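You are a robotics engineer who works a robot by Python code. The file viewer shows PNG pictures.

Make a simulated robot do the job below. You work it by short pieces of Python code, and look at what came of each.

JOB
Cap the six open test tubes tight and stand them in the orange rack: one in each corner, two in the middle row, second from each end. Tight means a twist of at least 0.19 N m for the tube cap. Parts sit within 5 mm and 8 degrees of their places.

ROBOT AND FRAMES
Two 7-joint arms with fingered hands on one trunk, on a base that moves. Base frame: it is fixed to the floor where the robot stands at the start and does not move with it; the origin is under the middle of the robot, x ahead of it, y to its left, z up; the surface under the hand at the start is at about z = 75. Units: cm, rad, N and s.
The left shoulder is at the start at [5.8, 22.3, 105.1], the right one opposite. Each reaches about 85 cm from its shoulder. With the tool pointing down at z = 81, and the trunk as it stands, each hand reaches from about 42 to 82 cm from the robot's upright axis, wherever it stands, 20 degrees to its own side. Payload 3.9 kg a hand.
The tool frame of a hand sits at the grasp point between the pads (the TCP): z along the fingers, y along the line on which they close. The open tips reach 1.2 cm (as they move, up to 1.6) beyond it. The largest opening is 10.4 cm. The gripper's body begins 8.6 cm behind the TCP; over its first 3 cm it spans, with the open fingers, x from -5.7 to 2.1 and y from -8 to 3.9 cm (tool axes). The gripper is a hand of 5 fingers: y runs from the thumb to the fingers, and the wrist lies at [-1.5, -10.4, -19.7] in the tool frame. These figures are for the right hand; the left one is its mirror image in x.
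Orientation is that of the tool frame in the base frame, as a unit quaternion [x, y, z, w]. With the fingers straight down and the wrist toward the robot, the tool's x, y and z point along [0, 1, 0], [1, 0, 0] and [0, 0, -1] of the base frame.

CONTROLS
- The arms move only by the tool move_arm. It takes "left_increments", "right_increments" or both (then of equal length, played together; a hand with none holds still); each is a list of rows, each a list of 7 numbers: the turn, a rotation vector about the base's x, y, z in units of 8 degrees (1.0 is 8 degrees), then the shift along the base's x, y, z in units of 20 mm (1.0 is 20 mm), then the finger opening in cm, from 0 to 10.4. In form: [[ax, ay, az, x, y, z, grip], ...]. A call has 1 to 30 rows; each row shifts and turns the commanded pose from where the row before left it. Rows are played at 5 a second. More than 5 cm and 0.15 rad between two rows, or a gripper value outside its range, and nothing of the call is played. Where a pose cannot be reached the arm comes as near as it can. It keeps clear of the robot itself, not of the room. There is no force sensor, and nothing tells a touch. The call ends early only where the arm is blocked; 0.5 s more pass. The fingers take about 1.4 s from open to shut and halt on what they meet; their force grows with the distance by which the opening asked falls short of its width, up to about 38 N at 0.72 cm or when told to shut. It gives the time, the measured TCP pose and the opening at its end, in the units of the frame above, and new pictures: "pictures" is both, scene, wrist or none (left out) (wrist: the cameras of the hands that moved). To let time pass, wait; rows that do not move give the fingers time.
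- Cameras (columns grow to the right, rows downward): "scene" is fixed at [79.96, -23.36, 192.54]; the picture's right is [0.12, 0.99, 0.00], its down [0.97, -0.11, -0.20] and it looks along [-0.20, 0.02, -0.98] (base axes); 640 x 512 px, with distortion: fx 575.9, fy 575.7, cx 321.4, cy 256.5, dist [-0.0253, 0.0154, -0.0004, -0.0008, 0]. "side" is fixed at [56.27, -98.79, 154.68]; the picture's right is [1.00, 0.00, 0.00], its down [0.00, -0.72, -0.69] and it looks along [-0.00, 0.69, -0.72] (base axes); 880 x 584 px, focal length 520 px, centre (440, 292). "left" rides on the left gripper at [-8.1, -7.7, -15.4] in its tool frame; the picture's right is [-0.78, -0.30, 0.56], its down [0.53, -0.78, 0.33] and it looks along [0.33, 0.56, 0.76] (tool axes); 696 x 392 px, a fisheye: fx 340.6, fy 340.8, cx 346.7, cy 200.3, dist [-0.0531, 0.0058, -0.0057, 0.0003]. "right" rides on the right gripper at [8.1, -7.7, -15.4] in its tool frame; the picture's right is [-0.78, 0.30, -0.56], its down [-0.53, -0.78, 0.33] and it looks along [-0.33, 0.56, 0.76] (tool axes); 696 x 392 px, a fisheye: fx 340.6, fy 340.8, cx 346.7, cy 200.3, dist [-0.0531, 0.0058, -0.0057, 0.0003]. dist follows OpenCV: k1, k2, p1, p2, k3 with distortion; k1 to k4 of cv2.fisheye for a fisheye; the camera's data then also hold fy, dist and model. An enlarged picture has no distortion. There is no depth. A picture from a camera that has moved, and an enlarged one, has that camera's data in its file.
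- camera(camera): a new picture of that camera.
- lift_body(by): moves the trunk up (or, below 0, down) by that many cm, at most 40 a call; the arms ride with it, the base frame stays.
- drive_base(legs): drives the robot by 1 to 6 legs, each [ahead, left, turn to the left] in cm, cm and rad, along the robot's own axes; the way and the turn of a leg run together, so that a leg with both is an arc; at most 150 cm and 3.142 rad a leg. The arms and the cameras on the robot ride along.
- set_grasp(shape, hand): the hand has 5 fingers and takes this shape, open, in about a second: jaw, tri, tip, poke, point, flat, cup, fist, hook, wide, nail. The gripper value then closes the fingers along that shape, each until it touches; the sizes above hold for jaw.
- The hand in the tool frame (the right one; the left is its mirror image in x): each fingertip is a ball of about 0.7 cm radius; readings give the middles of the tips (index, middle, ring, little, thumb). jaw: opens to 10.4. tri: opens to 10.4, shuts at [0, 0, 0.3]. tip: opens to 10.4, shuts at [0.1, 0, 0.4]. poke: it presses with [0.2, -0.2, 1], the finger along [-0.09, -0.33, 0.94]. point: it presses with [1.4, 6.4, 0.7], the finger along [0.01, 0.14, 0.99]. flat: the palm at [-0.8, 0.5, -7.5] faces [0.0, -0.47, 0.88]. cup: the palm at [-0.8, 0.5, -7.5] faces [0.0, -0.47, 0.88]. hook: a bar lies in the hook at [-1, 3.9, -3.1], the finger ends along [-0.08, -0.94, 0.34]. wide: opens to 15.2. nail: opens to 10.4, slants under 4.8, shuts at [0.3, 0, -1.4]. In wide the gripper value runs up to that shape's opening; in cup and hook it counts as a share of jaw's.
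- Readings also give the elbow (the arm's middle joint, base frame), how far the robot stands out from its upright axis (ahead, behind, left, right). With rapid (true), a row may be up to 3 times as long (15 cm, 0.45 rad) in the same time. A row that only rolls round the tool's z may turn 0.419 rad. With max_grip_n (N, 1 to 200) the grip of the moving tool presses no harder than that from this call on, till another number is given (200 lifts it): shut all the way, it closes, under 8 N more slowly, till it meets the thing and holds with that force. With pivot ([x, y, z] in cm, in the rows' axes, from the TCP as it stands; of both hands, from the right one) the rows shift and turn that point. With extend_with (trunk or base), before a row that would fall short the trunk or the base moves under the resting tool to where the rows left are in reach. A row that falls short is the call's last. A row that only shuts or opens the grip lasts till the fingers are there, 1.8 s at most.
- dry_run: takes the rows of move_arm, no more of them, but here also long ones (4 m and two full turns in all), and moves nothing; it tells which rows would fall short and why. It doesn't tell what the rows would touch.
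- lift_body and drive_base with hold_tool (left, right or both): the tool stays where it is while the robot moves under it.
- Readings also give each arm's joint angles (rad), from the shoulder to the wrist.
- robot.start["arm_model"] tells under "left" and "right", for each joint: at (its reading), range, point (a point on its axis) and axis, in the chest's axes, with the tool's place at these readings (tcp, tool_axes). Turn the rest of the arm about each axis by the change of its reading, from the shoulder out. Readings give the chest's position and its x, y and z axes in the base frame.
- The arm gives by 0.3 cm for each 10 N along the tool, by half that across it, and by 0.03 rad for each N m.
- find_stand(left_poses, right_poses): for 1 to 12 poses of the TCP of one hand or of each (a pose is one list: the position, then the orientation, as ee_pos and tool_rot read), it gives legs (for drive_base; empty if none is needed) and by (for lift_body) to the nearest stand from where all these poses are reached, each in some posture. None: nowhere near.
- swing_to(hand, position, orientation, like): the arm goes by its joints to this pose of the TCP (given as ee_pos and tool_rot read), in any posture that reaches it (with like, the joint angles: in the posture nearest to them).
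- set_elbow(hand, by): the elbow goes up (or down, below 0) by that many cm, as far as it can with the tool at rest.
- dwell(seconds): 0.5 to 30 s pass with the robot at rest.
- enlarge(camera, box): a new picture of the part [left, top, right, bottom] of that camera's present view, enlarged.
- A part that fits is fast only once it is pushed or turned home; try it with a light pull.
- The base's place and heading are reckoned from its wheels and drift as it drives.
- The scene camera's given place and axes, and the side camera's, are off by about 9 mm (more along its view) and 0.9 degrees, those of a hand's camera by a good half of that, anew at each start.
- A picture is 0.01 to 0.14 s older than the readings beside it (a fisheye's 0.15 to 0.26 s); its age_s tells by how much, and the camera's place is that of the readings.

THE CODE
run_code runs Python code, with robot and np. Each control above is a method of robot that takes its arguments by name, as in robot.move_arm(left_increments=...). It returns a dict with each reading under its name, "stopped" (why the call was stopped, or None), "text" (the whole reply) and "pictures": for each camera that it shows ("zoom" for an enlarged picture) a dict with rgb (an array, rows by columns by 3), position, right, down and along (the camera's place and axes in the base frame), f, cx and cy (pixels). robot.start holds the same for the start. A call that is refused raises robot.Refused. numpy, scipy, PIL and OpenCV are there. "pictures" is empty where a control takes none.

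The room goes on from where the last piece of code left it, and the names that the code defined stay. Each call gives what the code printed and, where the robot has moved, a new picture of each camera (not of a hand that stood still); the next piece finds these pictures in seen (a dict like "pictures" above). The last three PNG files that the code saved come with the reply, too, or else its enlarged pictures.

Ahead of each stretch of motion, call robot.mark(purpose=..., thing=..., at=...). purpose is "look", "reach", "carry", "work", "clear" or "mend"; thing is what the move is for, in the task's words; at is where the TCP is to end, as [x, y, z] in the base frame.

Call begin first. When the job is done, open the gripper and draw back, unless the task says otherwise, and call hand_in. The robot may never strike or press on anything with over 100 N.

Request:
begin()

```text
The code runs in /workdir/runs/start0.
time: 0.0
left_ee_pos: [59.65, 9.81, 106.89]
left_tool_rot: [0.707, 0.707, 0.0, -0.002]
left_grip_width: 10.37
left_shape: jaw
left_fingertips: [[-0.55, 5.78, 0.24], [1.11, 5.86, 0.44], [2.79, 6.03, -0.03], [4.3, 5.68, -1.95], [0.0, -5.91, 0.23]]
left_joint angles: [1.742, 0.307, -0.831, 1.463, 0.862, -1.92, 0.789]
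left_elbow: [37.42, 30.66, 106.54]
right_ee_pos: [36.44, -31.22, 103.6]
right_tool_rot: [0.707, 0.707, 0.001, -0.001]
right_grip_width: 10.38
right_shape: jaw
right_fingertips: [[0.6, 5.76, 0.3], [-1.08, 5.9, 0.43], [-2.75, 5.92, -0.09], [-4.29, 5.64, -1.87], [0.01, -5.89, 0.22]]
right_joint angles: [0.494, 1.977, 0.237, 2.316, 1.794, -1.237, 0.82]
right_elbow: [3.2, -52.23, 118.28]
trunk travel left (down, up): [-17.5, 21.6]
robot x, y, heading: [-0.12, -0.22, 0.004]
stands out: [67.2, 42.4, 38.5, 60.3]
chest position: [1.96, -0.13, 105.6]
chest axes: [[0.9858, 0.0002, -0.1679], [0.0, 1.0, 0.0012], [0.1679, -0.0012, 0.9858]]
at 0 s; pictures: scene, right, left, side
```

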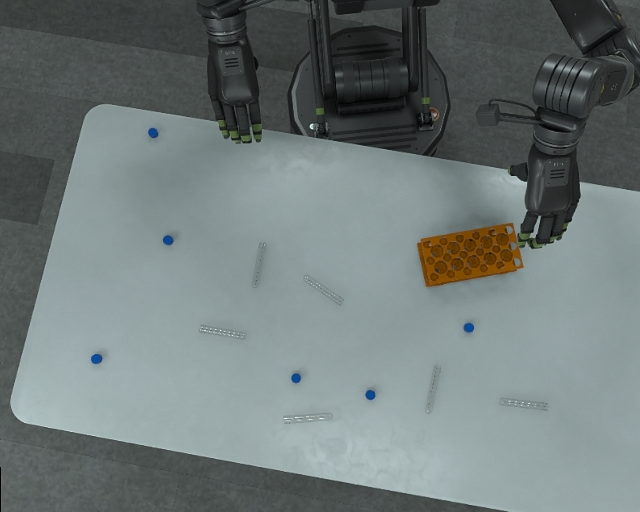

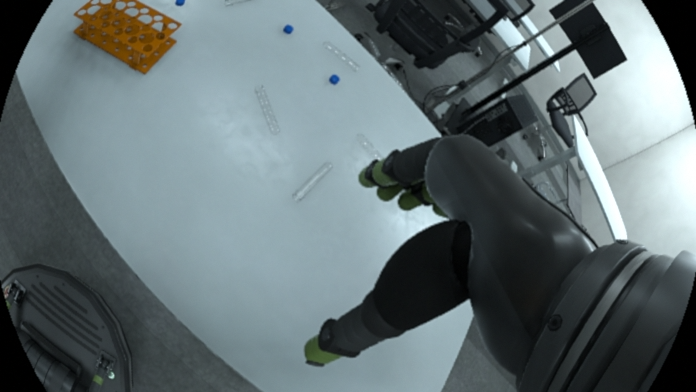

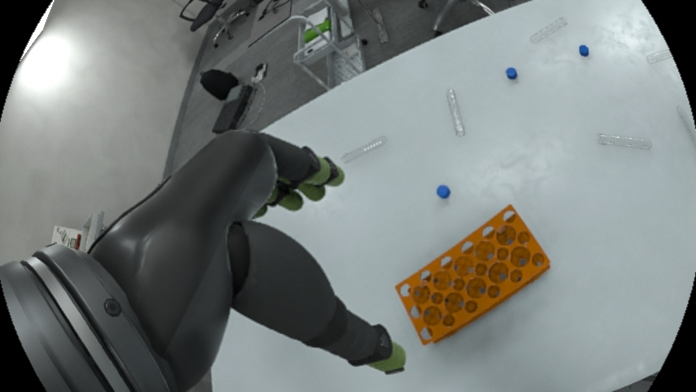

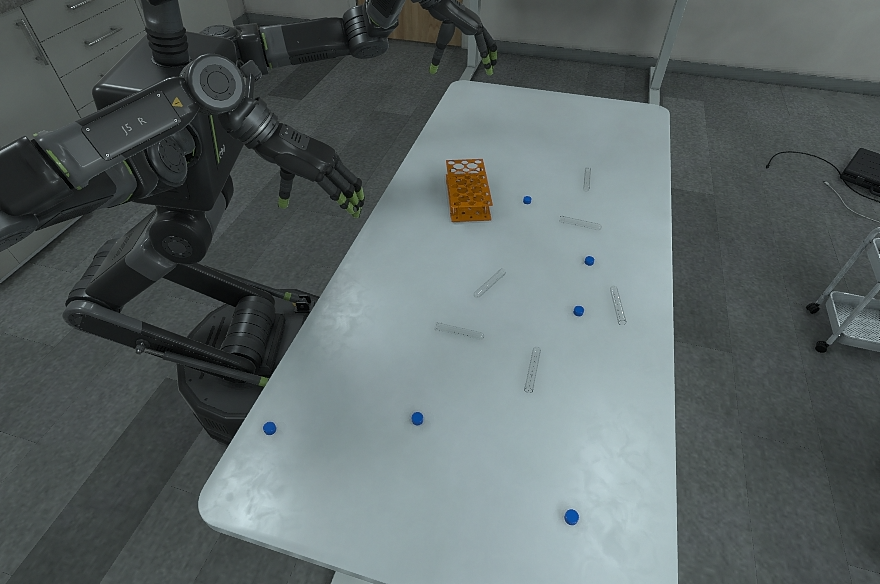

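```python
import numpy as np, cv2, json
from PIL import Image
print(robot.start.keys())
for k,v in robot.start.items():
    if k not in('pictures','text'): print(k, v)
for k,p in robot.start['pictures'].items():
    print(k,{a:b for a,b in p.items() if a!='rgb'})
z1=robot.enlarge(camera='scene',box=[410,205,538,307])
print({a:b for a,b in z1['pictures']['zoom'].items() if a!='rgb'}, z1['pictures']['zoom']['rgb'].shape)
z2=robot.enlarge(camera='side',box=[410,145,540,235])
z3=robot.enlarge(camera='left',box=[385,190,565,355])
```

```text
dict_keys(['stopped', 'text', 'time', 'left_ee_pos', 'left_tool_rot', 'left_grip_width', 'left_shape', 'left_fingertips', 'left_joint angles', 'left_elbow', 'right_ee_pos', 'right_tool_rot', 'right_grip_width', 'right_shape', 'right_fingertips', 'right_joint angles', 'right_elbow', 'trunk travel left (down, up)', 'robot x, y, heading', 'stands out', 'chest position', 'chest axes', 'pictures', 'arm_model'])
stopped None
time 0.0
left_ee_pos [59.65, 9.81, 106.89]
left_tool_rot [0.707, 0.707, 0.0, -0.002]
left_grip_width 10.37
left_shape jaw
left_fingertips [[-0.55, 5.78, 0.24], [1.11, 5.86, 0.44], [2.79, 6.03, -0.03], [4.3, 5.68, -1.95], [0.0, -5.91, 0.23]]
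left_joint angles [1.742, 0.307, -0.831, 1.463, 0.862, -1.92, 0.789]
left_elbow [37.42, 30.66, 106.54]
right_ee_pos [36.44, -31.22, 103.6]
right_tool_rot [0.707, 0.707, 0.001, -0.001]
right_grip_width 10.38
right_shape jaw
right_fingertips [[0.6, 5.76, 0.3], [-1.08, 5.9, 0.43], [-2.75, 5.92, -0.09], [-4.29, 5.64, -1.87], [0.01, -5.89, 0.22]]
right_joint angles [0.494, 1.977, 0.237, 2.316, 1.794, -1.237, 0.82]
right_elbow [3.2, -52.23, 118.28]
trunk travel left (down, up) [-17.5, 21.6]
robot x, y, heading [-0.12, -0.22, 0.004]
stands out [67.2, 42.4, 38.5, 60.3]
chest position [1.96, -0.13, 105.6]
chest axes [[0.9858, 0.0002, -0.1679], [0.0, 1.0, 0.0012], [0.1679, -0.0012, 0.9858]]
arm_model {'left': {'at': [1.74271, 0.3077, -0.83008, 1.46206, 0.86289, -1.92039, 0.78854], 'range': [[-1.15192, 2.96706], [-0.40143, 2.56563], [-2.56563, 2.56563], [0.03491, 2.51327], [-2.86234, 2.86234], [-2.00713, 2.00713], [-3.00197, 3.00197]], 'point': [[3.85, 15.49, 0.03], [3.85, 22.44, 0.02], [13.08, 25.41, 1.63], [34.82, 30.95, 6.79], [38.65, 25.27, 13.91], [42.86, 11.59, 28.67], [46.86, 11.58, 24.9]], 'axis': [[-0.0002, -1.0, 0.0012], [-0.1723, 0.0012, 0.985], [-0.9388, -0.3029, -0.1638], [0.3284, -0.6441, -0.6909], [-0.205, 0.6654, -0.7178], [-0.4869, -0.7055, -0.515], [-0.7275, 0.0012, 0.6861]], 'slides': [False, False, False, False, False, False, False], 'tcp': [56.47, 10.06, 10.98], 'tool_axes': [[0.0003, 1.0, -0.0015], [0.9858, 0.0, 0.1681], [0.1681, -0.0015, -0.9858]]}, 'right': {'at': [0.49445, 1.97746, 0.23789, 2.31605, 1.79333, -1.23709, 0.82083], 'range': [[-1.15192, 2.96706], [-0.40143, 2.56563], [-2.56563, 2.56563], [0.03491, 2.51327], [-2.86234, 2.86234], [-2.00713, 2.00713], [-3.00197, 3.00197]], 'point': [[3.85, -15.22, 0.06], [3.85, -22.17, 0.07], [1.99, -31.2, 3.5], [-0.82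, -52.06, 12.81], [6.51, -46.59, 16.56], [20.49, -32.37, 21.55], [24.5, -32.38, 17.78]], 'axis': [[-0.0002, -1.0, 0.0012], [-0.8796, -0.0004, -0.4757], [-0.1883, -0.918, 0.349], [-0.6318, 0.3853, 0.6725], [0.6803, 0.6915, 0.2429], [0.5018, -0.681, 0.5333], [0.7275, -0.0012, -0.6861]], 'slides': [False, False, False, False, False, False, False], 'tcp': [34.11, -30.9, 3.87], 'tool_axes': [[0.0003, 1.0, -0.0014], [0.9858, -0.0001, 0.1682], [0.1682, -0.0014, -0.9858]]}}
scene {'position': array([ 79.96, -23.36, 192.54]), 'right': array([0.1161, 0.9932, 0.    ]), 'down': array([ 0.9738, -0.1138, -0.1968]), 'along': array([-0.1955,  0.0228, -0.9804]), 'f': 575.9, 'cx': 321.4, 'cy': 256.5, 'fy': 575.7, 'dist': array([-0.0253,  0.0154, -0.0004, -0.0008,  0.    ]), 'model': 'radial', 'age_s': 0.073}
right {'position': array([ 28.77, -23.08, 119.03]), 'right': array([ 0.2974, -0.7767,  0.5554]), 'down': array([-0.7772, -0.5347, -0.3318]), 'along': array([ 0.5547, -0.3329, -0.7626]), 'f': 340.6, 'cx': 346.7, 'cy': 200.3, 'fy': 340.8, 'dist': array([-0.0531,  0.0058, -0.0057,  0.0003]), 'model': 'fisheye', 'age_s': 0.23}
left {'position': array([ 51.98,   1.72, 122.42]), 'right': array([-0.2982, -0.7753, -0.5569]), 'down': array([-0.7769,  0.536 , -0.3302]), 'along': array([ 0.5545,  0.3342, -0.7621]), 'f': 340.6, 'cx': 346.7, 'cy': 200.3, 'fy': 340.8, 'dist': array([-0.0531,  0.0058, -0.0057,  0.0003]), 'model': 'fisheye', 'age_s': 0.168}
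side {'position': array([ 56.27, -98.79, 154.68]), 'right': array([1.   , 0.003, 0.   ]), 'down': array([ 0.0022, -0.7211, -0.6928]), 'along': array([-0.0021,  0.6928, -0.7211]), 'f': 519.5, 'cx': 440.0, 'cy': 292.0, 'age_s': 0.085}
{'position': array([ 79.96, -23.36, 192.54]), 'right': array([0.1161, 0.9932, 0.    ]), 'down': array([ 0.9738, -0.1138, -0.1968]), 'along': array([-0.1955,  0.0228, -0.9804]), 'f': 2859.4, 'cx': -440.4, 'cy': 258.3, 'age_s': 0.073} (512, 640, 3)
at 0 s; pictures: 002_zoom.png, 003_zoom.png, 004_zoom.png
```

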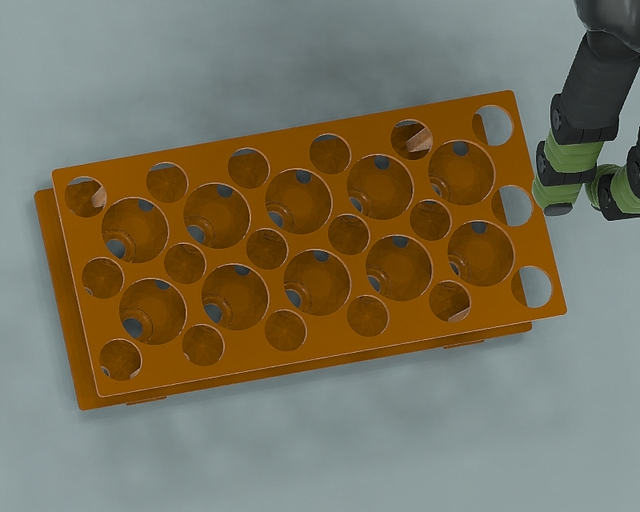

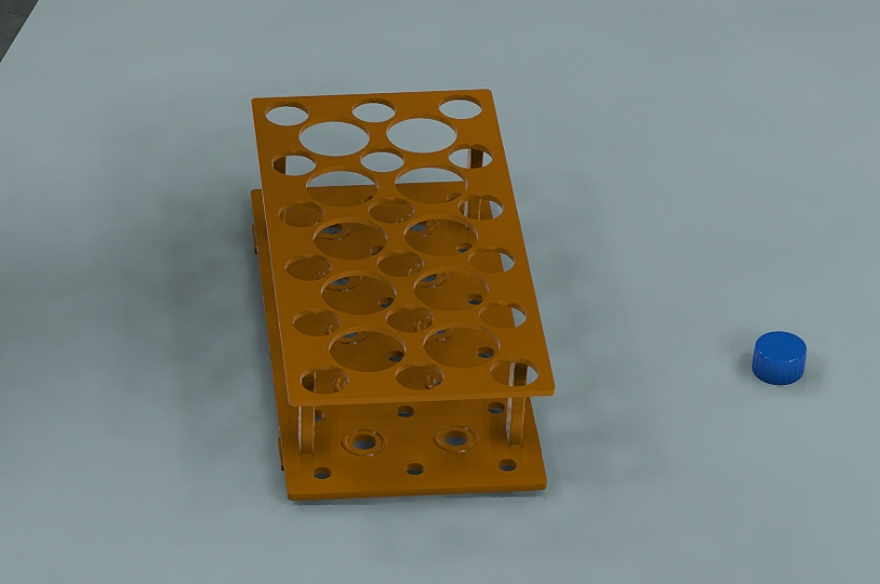

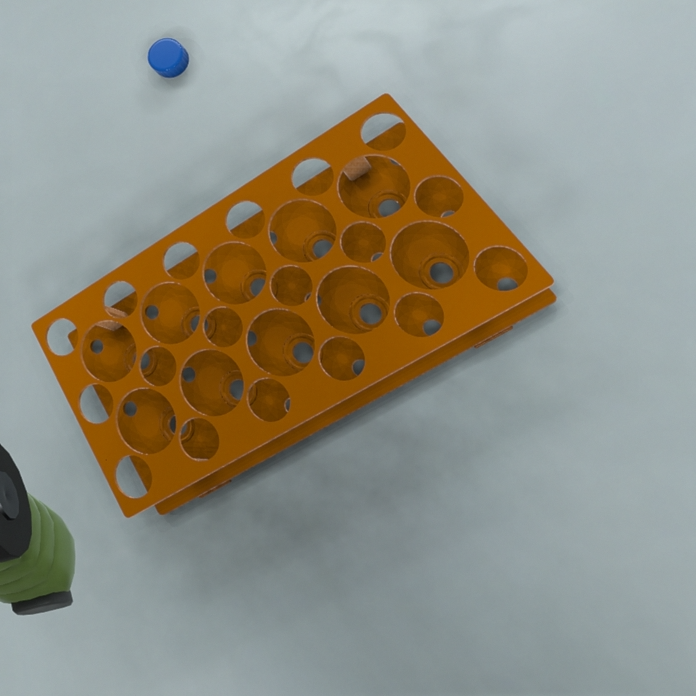

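```python
S0=robot.start['pictures']
Z={}
Z['rack_scene']=z1['pictures']['zoom'];Z['rack_side']=z2['pictures']['zoom'];Z['rack_left']=z3['pictures']['zoom']
def zoom(cam,box):
    return robot.enlarge(camera=cam,box=[int(round(b)) for b in box])['pictures']['zoom']
tubes_scene={'A':(259,265),'B':(323,290),'C':(222,331),'D':(308,418),'E':(433,389),'F':(524,404)}
tubes_side={'A':(459,330),'B':(490,283),'C':(532,370),'D':(618,305),'E':(580,222),'F':(587,179)}
caps_scene={1:(153,132),2:(168,240),3:(96,358),4:(296,378),5:(370,395),6:(469,327)}
caps_side={1:(269,428),2:(417,418),3:(571,517),4:(578,311),5:(589,260),6:(527,200)}
def tile(ims,n):
    rows=[np.hstack(ims[i:i+n]) for i in range(0,len(ims),n)]
    return np.vstack(rows)
for k,(u,v) in tubes_scene.items(): Z['t'+k+'_scene']=zoom('scene',[u-45,v-36,u+45,v+36])
for k,(u,v) in tubes_side.items(): Z['t'+k+'_side']=zoom('side',[u-54,v-36,u+54,v+36])
for k,(u,v) in caps_scene.items(): Z['c%d_scene'%k]=zoom('scene',[u-45,v-36,u+45,v+36])
for k,(u,v) in caps_side.items(): Z['c%d_side'%k]=zoom('side',[u-54,v-36,u+54,v+36])
Image.fromarray(tile([Z['t'+k+'_scene']['rgb'] for k in 'ABCDEF'],3)).save('ts.png')
Image.fromarray(tile([Z['t'+k+'_side']['rgb'] for k in 'ABCDEF'],2)).save('td.png')
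Image.fromarray(tile([cv2.resize(Z['c%d_side'%k]['rgb'][192:392,340:540],None,fx=2,fy=2) for k in range(1,7)],3)).save('cd.png')
for k,p in Z.items(): print(k,p['rgb'].shape,p['f'],p['cx'],p['cy'],p['along'])
```

```text
rack_scene (512, 640, 3) 2859.4 -440.4 258.3 [-0.1955  0.0228 -0.9804]
rack_side (584, 880, 3) 3371.0 212.9 953.9 [-0.0021  0.6928 -0.7211]
rack_left (696, 696, 3) 928.4 -105.0 81.1 [ 0.5545  0.3342 -0.7621]
tA_scene (512, 640, 3) 4089.9 763.3 195.3 [-0.1955  0.0228 -0.9804]
tB_scene (512, 640, 3) 4089.9 308.4 17.7 [-0.1955  0.0228 -0.9804]
tC_scene (512, 640, 3) 4080.8 1025.1 -273.0 [-0.1955  0.0228 -0.9804]
tD_scene (512, 640, 3) 4067.1 414.5 -888.1 [-0.1955  0.0228 -0.9804]
tE_scene (512, 640, 3) 4058.1 -469.5 -681.5 [-0.1955  0.0228 -0.9804]
tF_scene (512, 640, 3) 4038.2 -1109.3 -784.7 [-0.1955  0.0228 -0.9804]
tA_side (584, 880, 3) 4213.8 285.9 -16.2 [-0.0021  0.6928 -0.7211]
tB_side (584, 880, 3) 4213.8 34.4 365.0 [-0.0021  0.6928 -0.7211]
tC_side (584, 880, 3) 4213.8 -306.2 -340.7 [-0.0021  0.6928 -0.7211]
tD_side (584, 880, 3) 4213.8 -1003.8 186.6 [-0.0021  0.6928 -0.7211]
tE_side (584, 880, 3) 4213.8 -695.6 859.8 [-0.0021  0.6928 -0.7211]
tF_side (584, 880, 3) 4213.8 -752.3 1208.6 [-0.0021  0.6928 -0.7211]
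c1_scene (512, 640, 3) 4067.1 1511.9 1137.6 [-0.1955  0.0228 -0.9804]
c2_scene (512, 640, 3) 4078.0 1407.7 372.8 [-0.1955  0.0228 -0.9804]
c3_scene (512, 640, 3) 4052.6 1911.9 -462.1 [-0.1955  0.0228 -0.9804]
c4_scene (512, 640, 3) 4076.2 499.7 -606.0 [-0.1955  0.0228 -0.9804]
c5_scene (512, 640, 3) 4062.6 -24.3 -723.9 [-0.1955  0.0228 -0.9804]
c6_scene (512, 640, 3) 4063.4 -725.1 -243.4 [-0.1955  0.0228 -0.9804]
c1_side (584, 880, 3) 4213.8 1827.0 -811.1 [-0.0021  0.6928 -0.7211]
c2_side (584, 880, 3) 4213.8 626.6 -730.0 [-0.0021  0.6928 -0.7211]
c3_side (584, 880, 3) 4213.8 -622.6 -1533.0 [-0.0021  0.6928 -0.7211]
c4_side (584, 880, 3) 4213.8 -679.3 137.9 [-0.0021  0.6928 -0.7211]
c5_side (584, 880, 3) 4213.8 -768.6 551.6 [-0.0021  0.6928 -0.7211]
c6_side (584, 880, 3) 4213.8 -265.7 1038.2 [-0.0021  0.6928 -0.7211]
at 0 s; pictures: ts.png, td.png, cd.png
```

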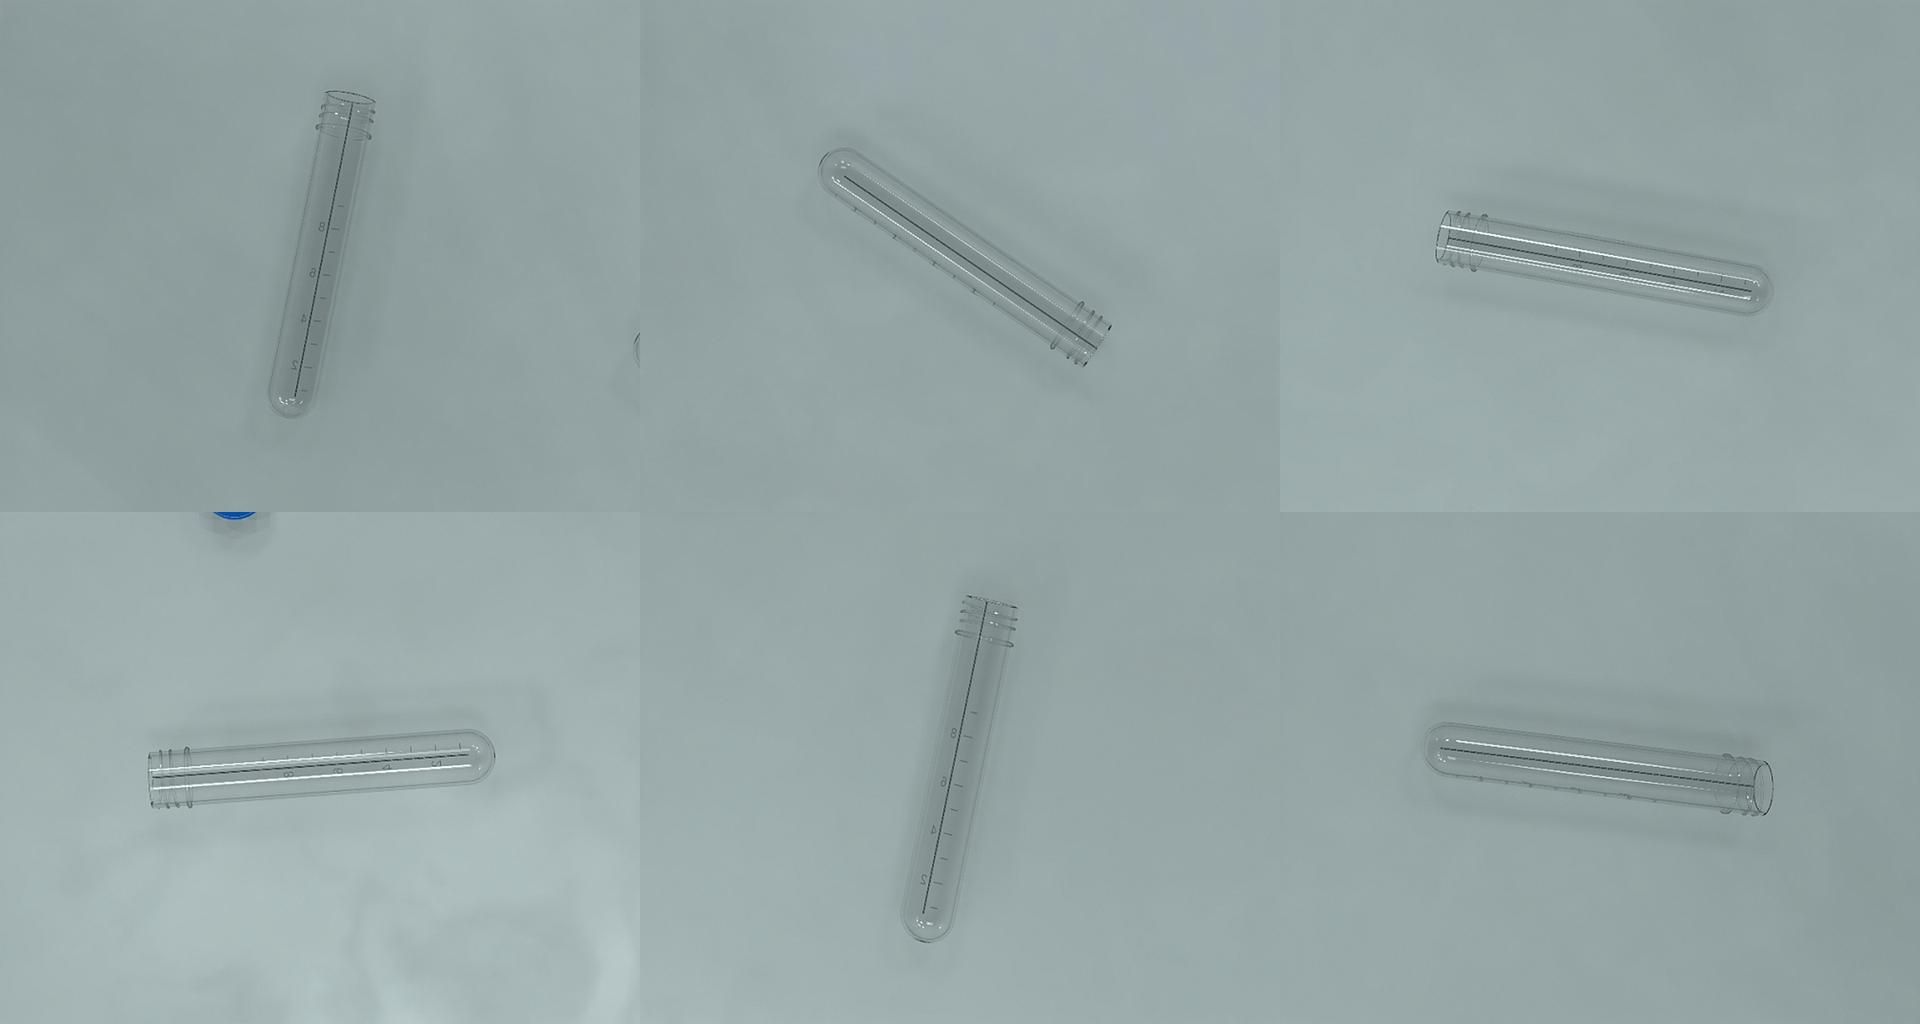

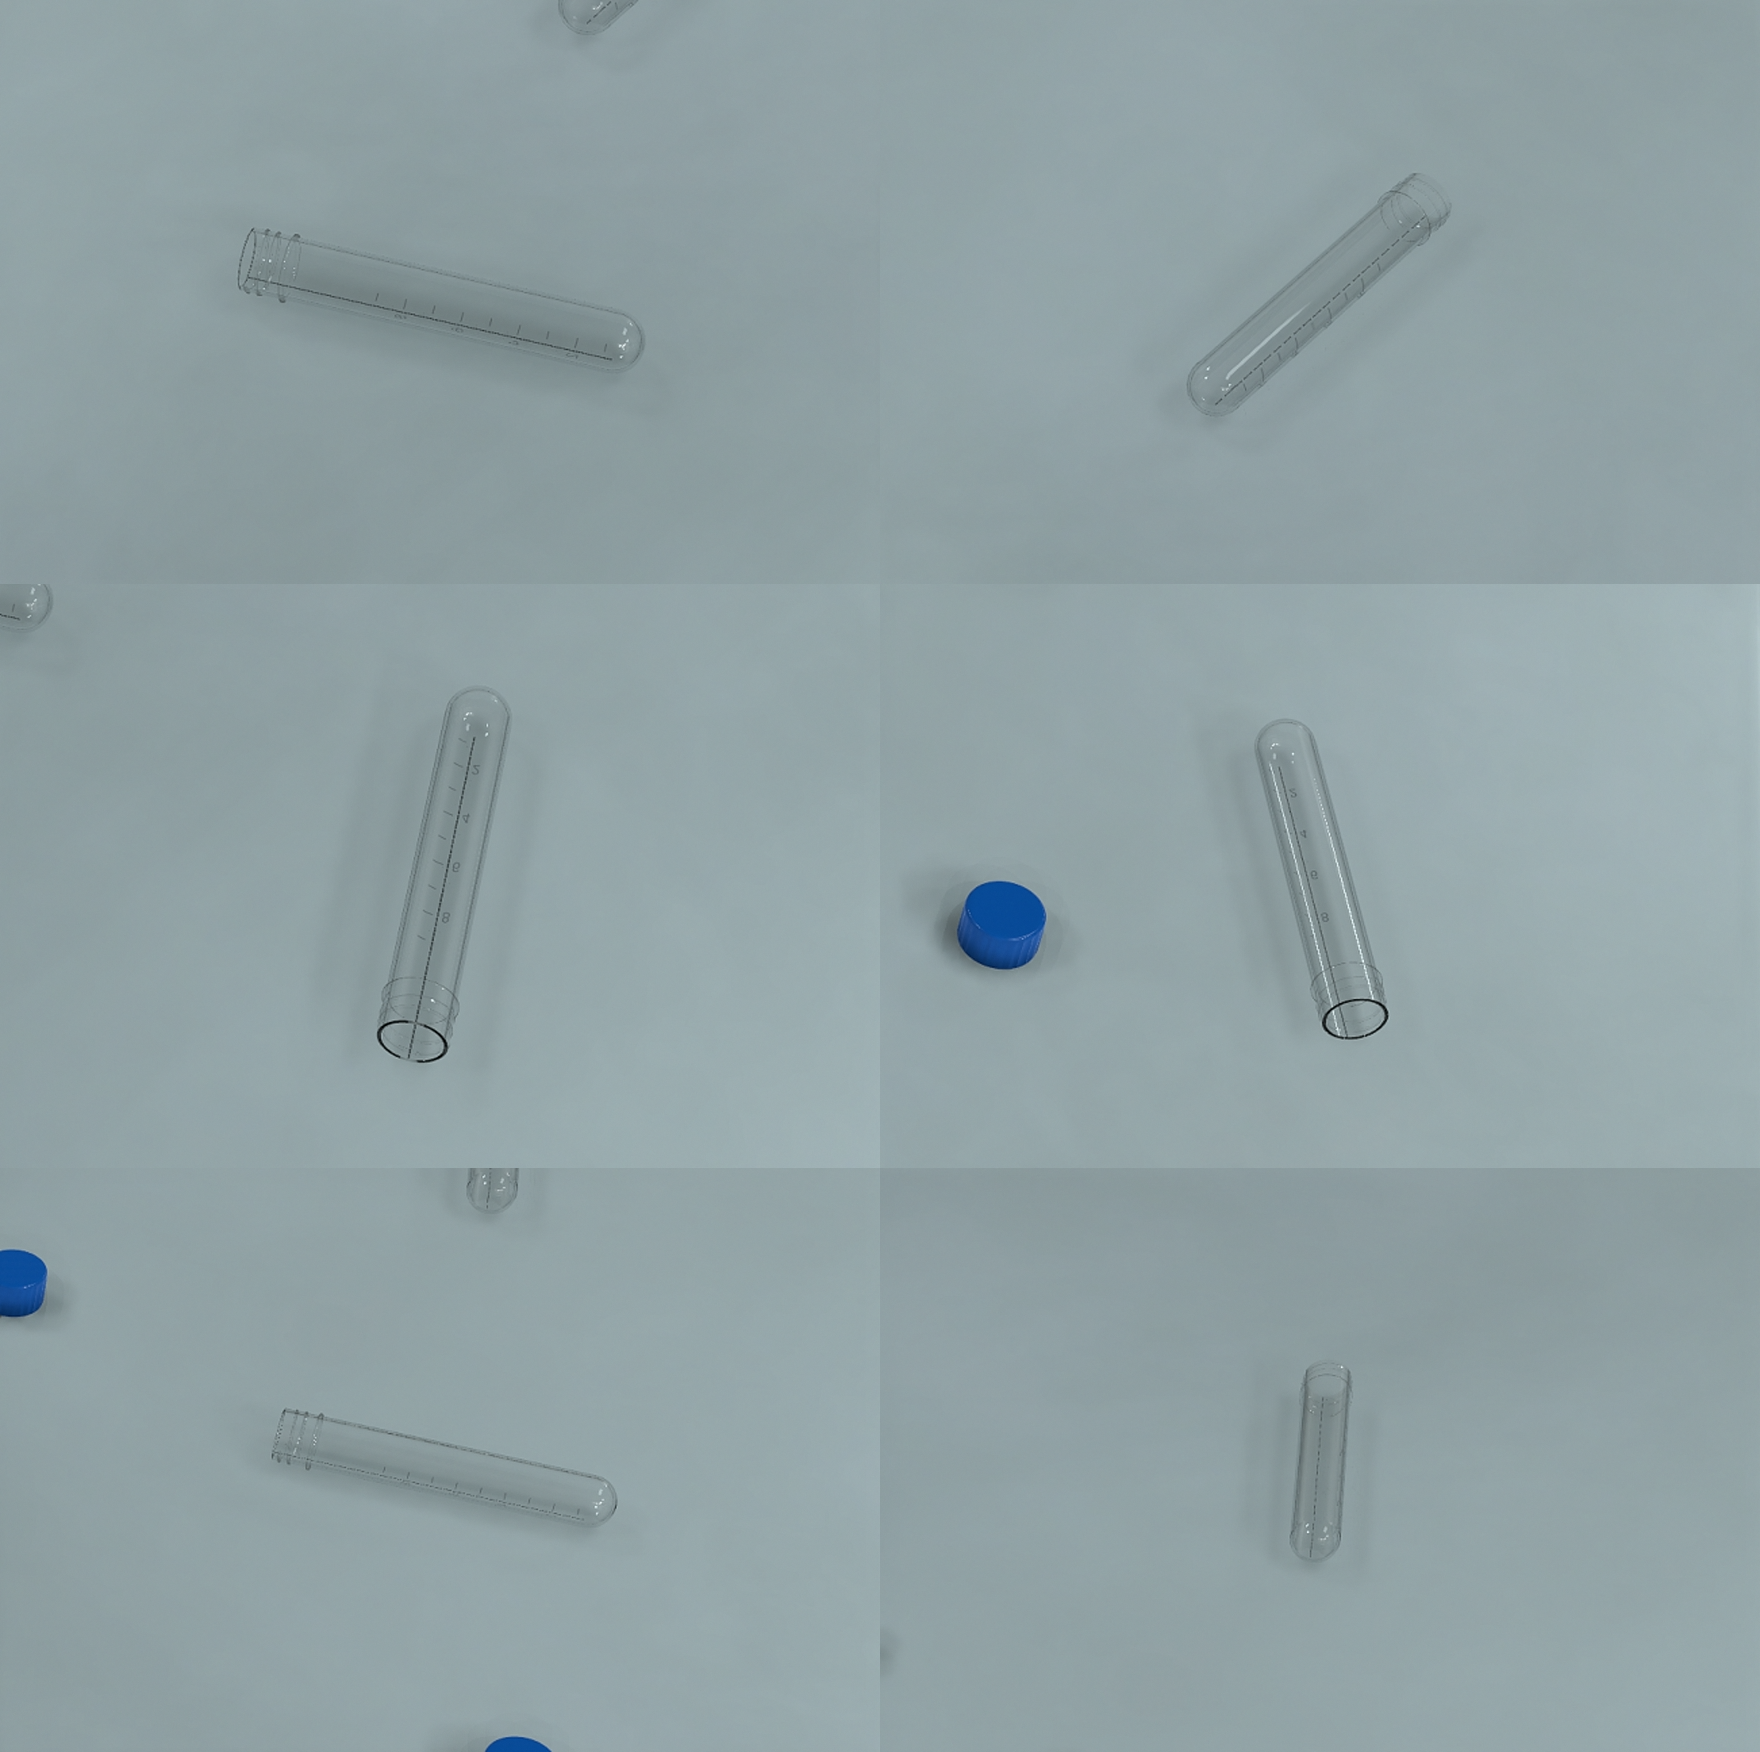

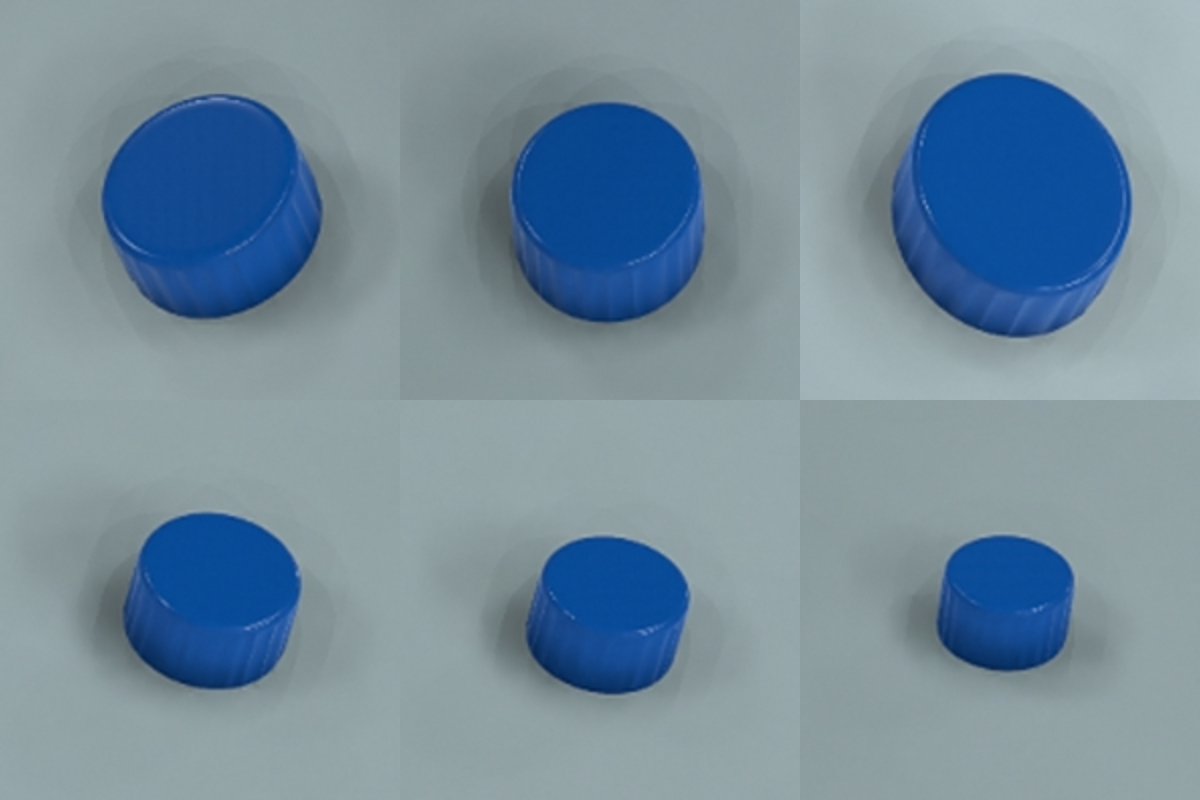

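```python
import time
from scipy.spatial.transform import Rotation as Rot
from scipy.optimize import least_squares
def camR(p):
    M=np.array([p['right'],p['down'],p['along']]).T
    U,_,Vt=np.linalg.svd(M); return U@Vt
def pix2n(p,uv):
    uv=np.atleast_2d(np.array(uv,float))
    K=np.array([[p['f'],0,p['cx']],[0,p.get('fy',p['f']),p['cy']],[0,0,1]])
    m=p.get('model')
    if m=='fisheye': n=cv2.fisheye.undistortPoints(uv[:,None],K,np.array(p['dist']))[:,0]
    elif m=='radial': n=cv2.undistortPoints(uv[:,None],K,np.array(p['dist']))[:,0]
    else: n=(uv-[p['cx'],p['cy']])/p['f']
    return n
def n2pix(p,n):
    n=np.atleast_2d(n); m=p.get('model')
    K=np.array([[p['f'],0,p['cx']],[0,p.get('fy',p['f']),p['cy']],[0,0,1]])
    if m=='fisheye': return cv2.fisheye.distortPoints(n[:,None].copy(),K,np.array(p['dist']))[:,0]
    if m=='radial': return cv2.projectPoints(np.c_[n,np.ones(len(n))],np.zeros(3),np.zeros(3),K,np.array(p['dist']))[0][:,0]
    return n*p['f']+[p['cx'],p['cy']]
def proj0(p,X):
    Xc=(np.atleast_2d(X)-p['position'])@camR(p); return n2pix(p,Xc[:,:2]/Xc[:,2:])
def ray0(p,uv):
    n=pix2n(p,uv)[0]; d=camR(p)@np.r_[n,1]; return np.array(p['position']),d/np.linalg.norm(d)
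def onz(r,z): o,d=r; return o+d*(z-o[2])/d[2]
def tri(rs):
    A=np.zeros((3,3));b=np.zeros(3)
    for o,d in rs: P=np.eye(3)-np.outer(d,d);A+=P;b+=P@o
    X=np.linalg.solve(A,b); return X,[float(np.linalg.norm(np.cross(X-o,d))) for o,d in rs]
np.set_printoptions(precision=3,suppress=True,linewidth=160)
for k in range(1,7):
    r1=ray0(S0['scene'],caps_scene[k]); r2=ray0(S0['side'],caps_side[k])
    print(k,onz(r1,75.7),onz(r2,75.7),tri([r1,r2]))
for k in 'ABCDEF':
    r1=ray0(S0['scene'],tubes_scene[k]); r2=ray0(S0['side'],tubes_side[k])
    print(k,onz(r1,75.8),onz(r2,75.8))
for uv in [(90,104),(10,420),(640,191),(560,511)]: print(onz(ray0(S0['scene'],uv),75))
def toolT(r,h): return np.array(r[h+'_ee_pos']),Rot.from_quat(r[h+'_tool_rot']).as_matrix()
ims=[]
for h in('left','right'):
    p,R=toolT(robot.start,h); tips=p+np.array(robot.start[h+'_fingertips'])@R.T
    for cam,(w,hh) in (('scene',(50,40)),('side',(60,40))):
        c=proj0(S0[cam],tips).mean(0)
        z=zoom(cam,[c[0]-w,max(0,c[1]-hh),c[0]+w,max(0,c[1]-hh)+2*hh]); Z['f'+h+'_'+cam]=z
        im=z['rgb'].copy()
        for uv in proj0(z,tips): cv2.circle(im,tuple(int(round(a)) for a in uv),3,(255,0,0),-1)
        ims.append(cv2.copyMakeBorder(im,0,584-im.shape[0],0,880-im.shape[1],cv2.BORDER_CONSTANT))
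Image.fromarray(tile(ims,2)).save('f.png')
```

```text
1 [ 25.069 -53.704  75.7  ] [ 27.331 -54.767  75.7  ] (array([ 25.873, -53.934,  74.864]), [1.090809680208116, 1.0908096802081322])
2 [ 49.472 -51.978  75.7  ] [ 52.199 -52.798  75.7  ] (array([ 50.852, -52.267,  75.631]), [1.396616196916299, 1.3966161969162874])
3 [ 72.056 -67.937  75.7  ] [ 75.684 -69.303  75.7  ] (array([ 73.832, -68.68 ,  75.847]), [1.9304060436358683, 1.9304060436358728])
4 [ 80.553 -28.51   75.7  ] [ 84.164 -28.191  75.7  ] (array([ 82.079, -29.014,  77.225]), [1.6369984234658388, 1.6369984234658452])
5 [ 85.539 -14.332  75.7  ] [ 89.4   -12.865  75.7  ] (array([ 86.884, -15.06 ,  78.184]), [1.558350997674048, 1.5583509976740268])
6 [74.601  7.356 75.7  ] [78.046  9.569 75.7  ] (array([76.016,  6.185, 78.592]), [1.3370558776335515, 1.3370558776335608])
A [ 56.966 -33.627  75.8  ] [ 59.811 -33.362  75.8  ]
B [ 63.66  -21.128  75.8  ] [ 66.74  -20.301  75.8  ]
C [ 69.587 -42.332  75.8  ] [ 73.031 -42.859  75.8  ]
D [ 88.481 -26.997  75.8  ] [ 92.652 -26.602  75.8  ]
E [85.859 -1.782 75.8  ] [89.833  0.575 75.8  ]
F [90.876 15.682 75.8  ] [95.045 18.824 75.8  ]
[ 16.476 -67.369  75.   ]
[ 82.22  -85.731  75.   ]
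[50.235 48.996 75.   ]
[111.573  19.26   75.   ]
at 0 s; pictures: f.png
```

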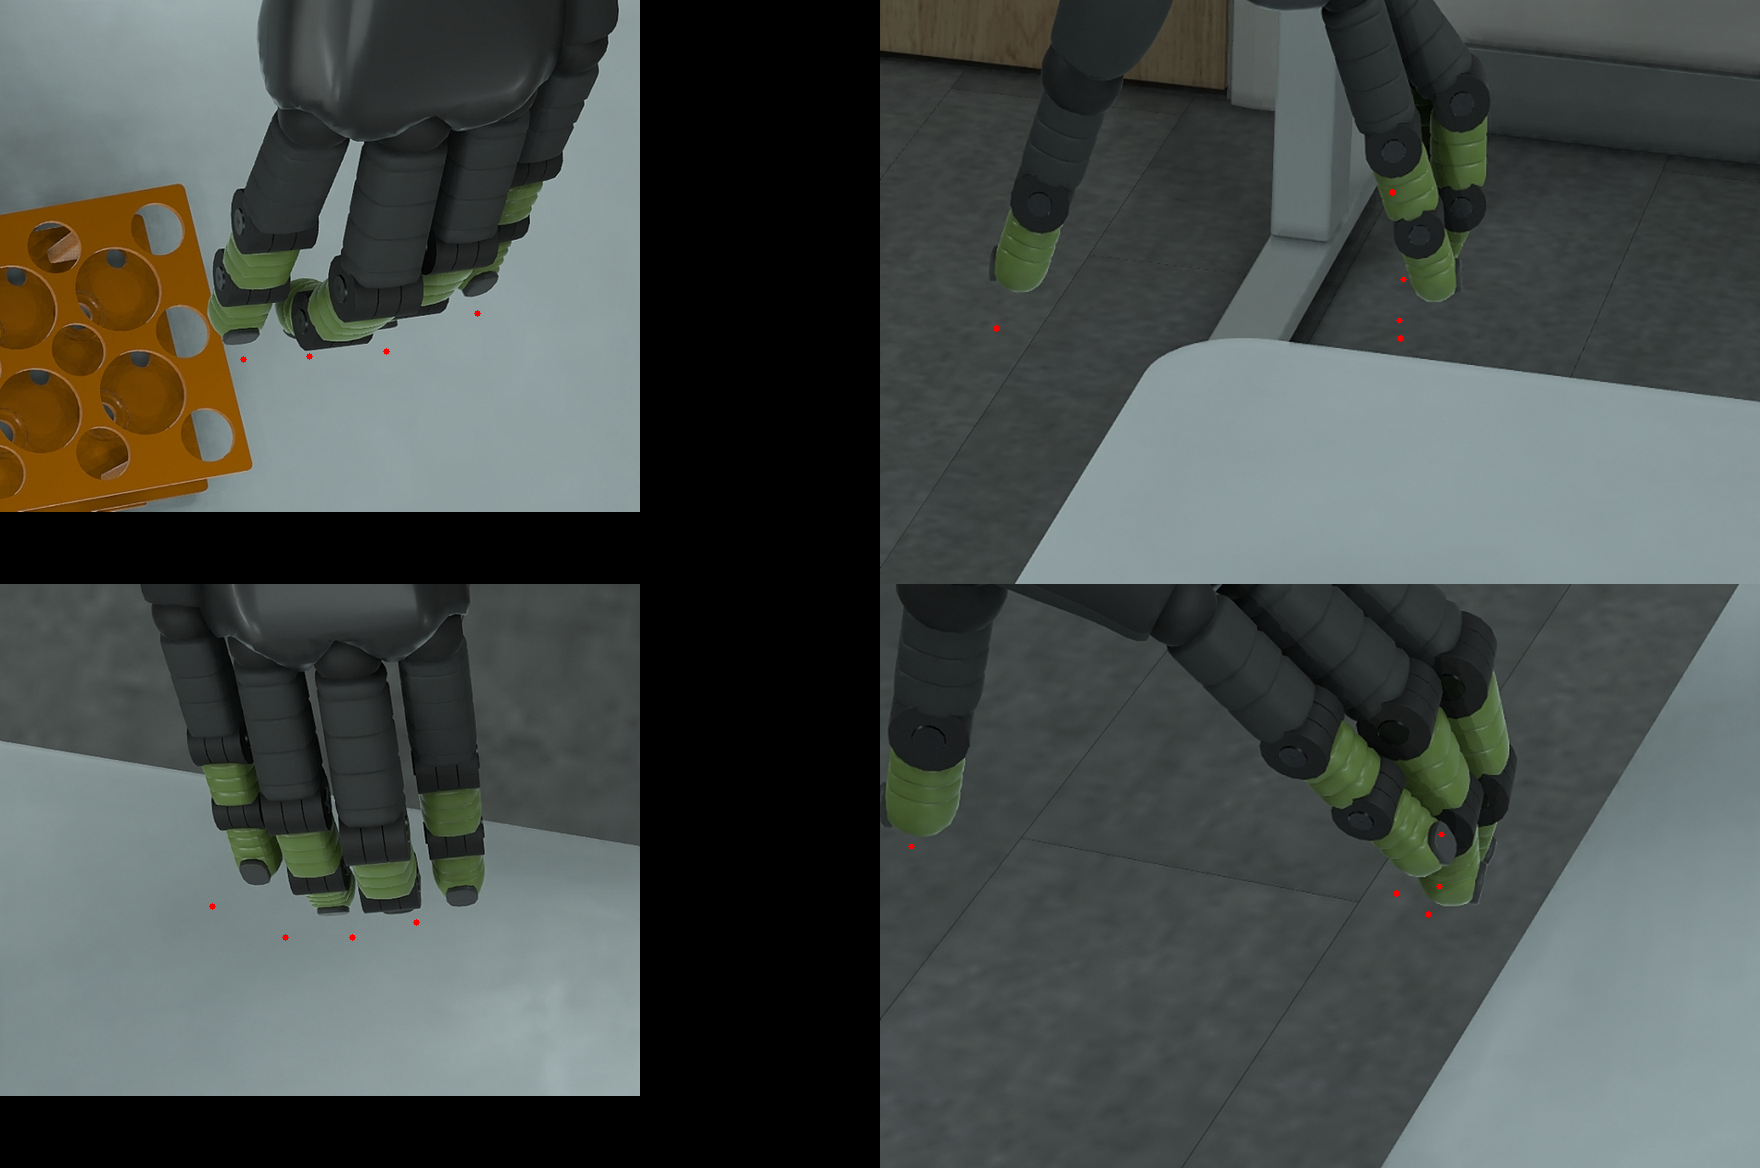

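```python
ims=[]
for h,pts in (('right',[(322,350),(375,175)]),('left',[(390,358),(332,175)])):
    p,R=toolT(robot.start,h); tips=p+np.array(robot.start[h+'_fingertips'])@R.T
    for i,c in enumerate(pts):
        z=zoom(h,[c[0]-45,min(c[1]-45,300),c[0]+45,min(c[1]-45,300)+90]); Z['tip%d_'%i+h]=z
        im=z['rgb'].copy()
        for uv in proj0(z,tips): cv2.circle(im,tuple(int(round(a)) for a in uv),3,(255,0,0),-1)
        ims.append(im); print(im.shape,z['f'],z['cx'],z['cy'],z['along'])
Image.fromarray(tile(ims,2)).save('f.png')
Z['rack_right']=zoom('right',[65,0,195,85])
capsL={6:(443,191),5:(511,73),4:(583,50)}; capsR={6:(180,4),5:(288,29),4:(334,79)}
for k,c in capsL.items(): Z['c%d_left'%k]=zoom('left',[c[0]-30,c[1]-30,c[0]+30,c[1]+30])
for k,c in capsR.items(): Z['c%d_right'%k]=zoom('right',[c[0]-30,max(0,c[1]-30),c[0]+30,max(0,c[1]-30)+60])
Image.fromarray(Z['rack_right']['rgb']).save('rr.png')
Image.fromarray(tile([cv2.resize(Z['c%d_%s'%(k,h)]['rgb'],(400,400)) for h in('left','right') for k in (4,5,6)],3)).save('cc.png')
```

```text
(696, 696, 3) 2015.3 519.0 -610.6 [ 0.555 -0.333 -0.763]
(696, 696, 3) 2549.7 127.5 544.9 [ 0.555 -0.333 -0.763]
(696, 696, 3) 1967.0 53.0 -595.1 [ 0.554  0.334 -0.762]
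(696, 696, 3) 2566.4 463.1 545.1 [ 0.554  0.334 -0.762]
at 0 s; pictures: f.png, rr.png, cc.png
```

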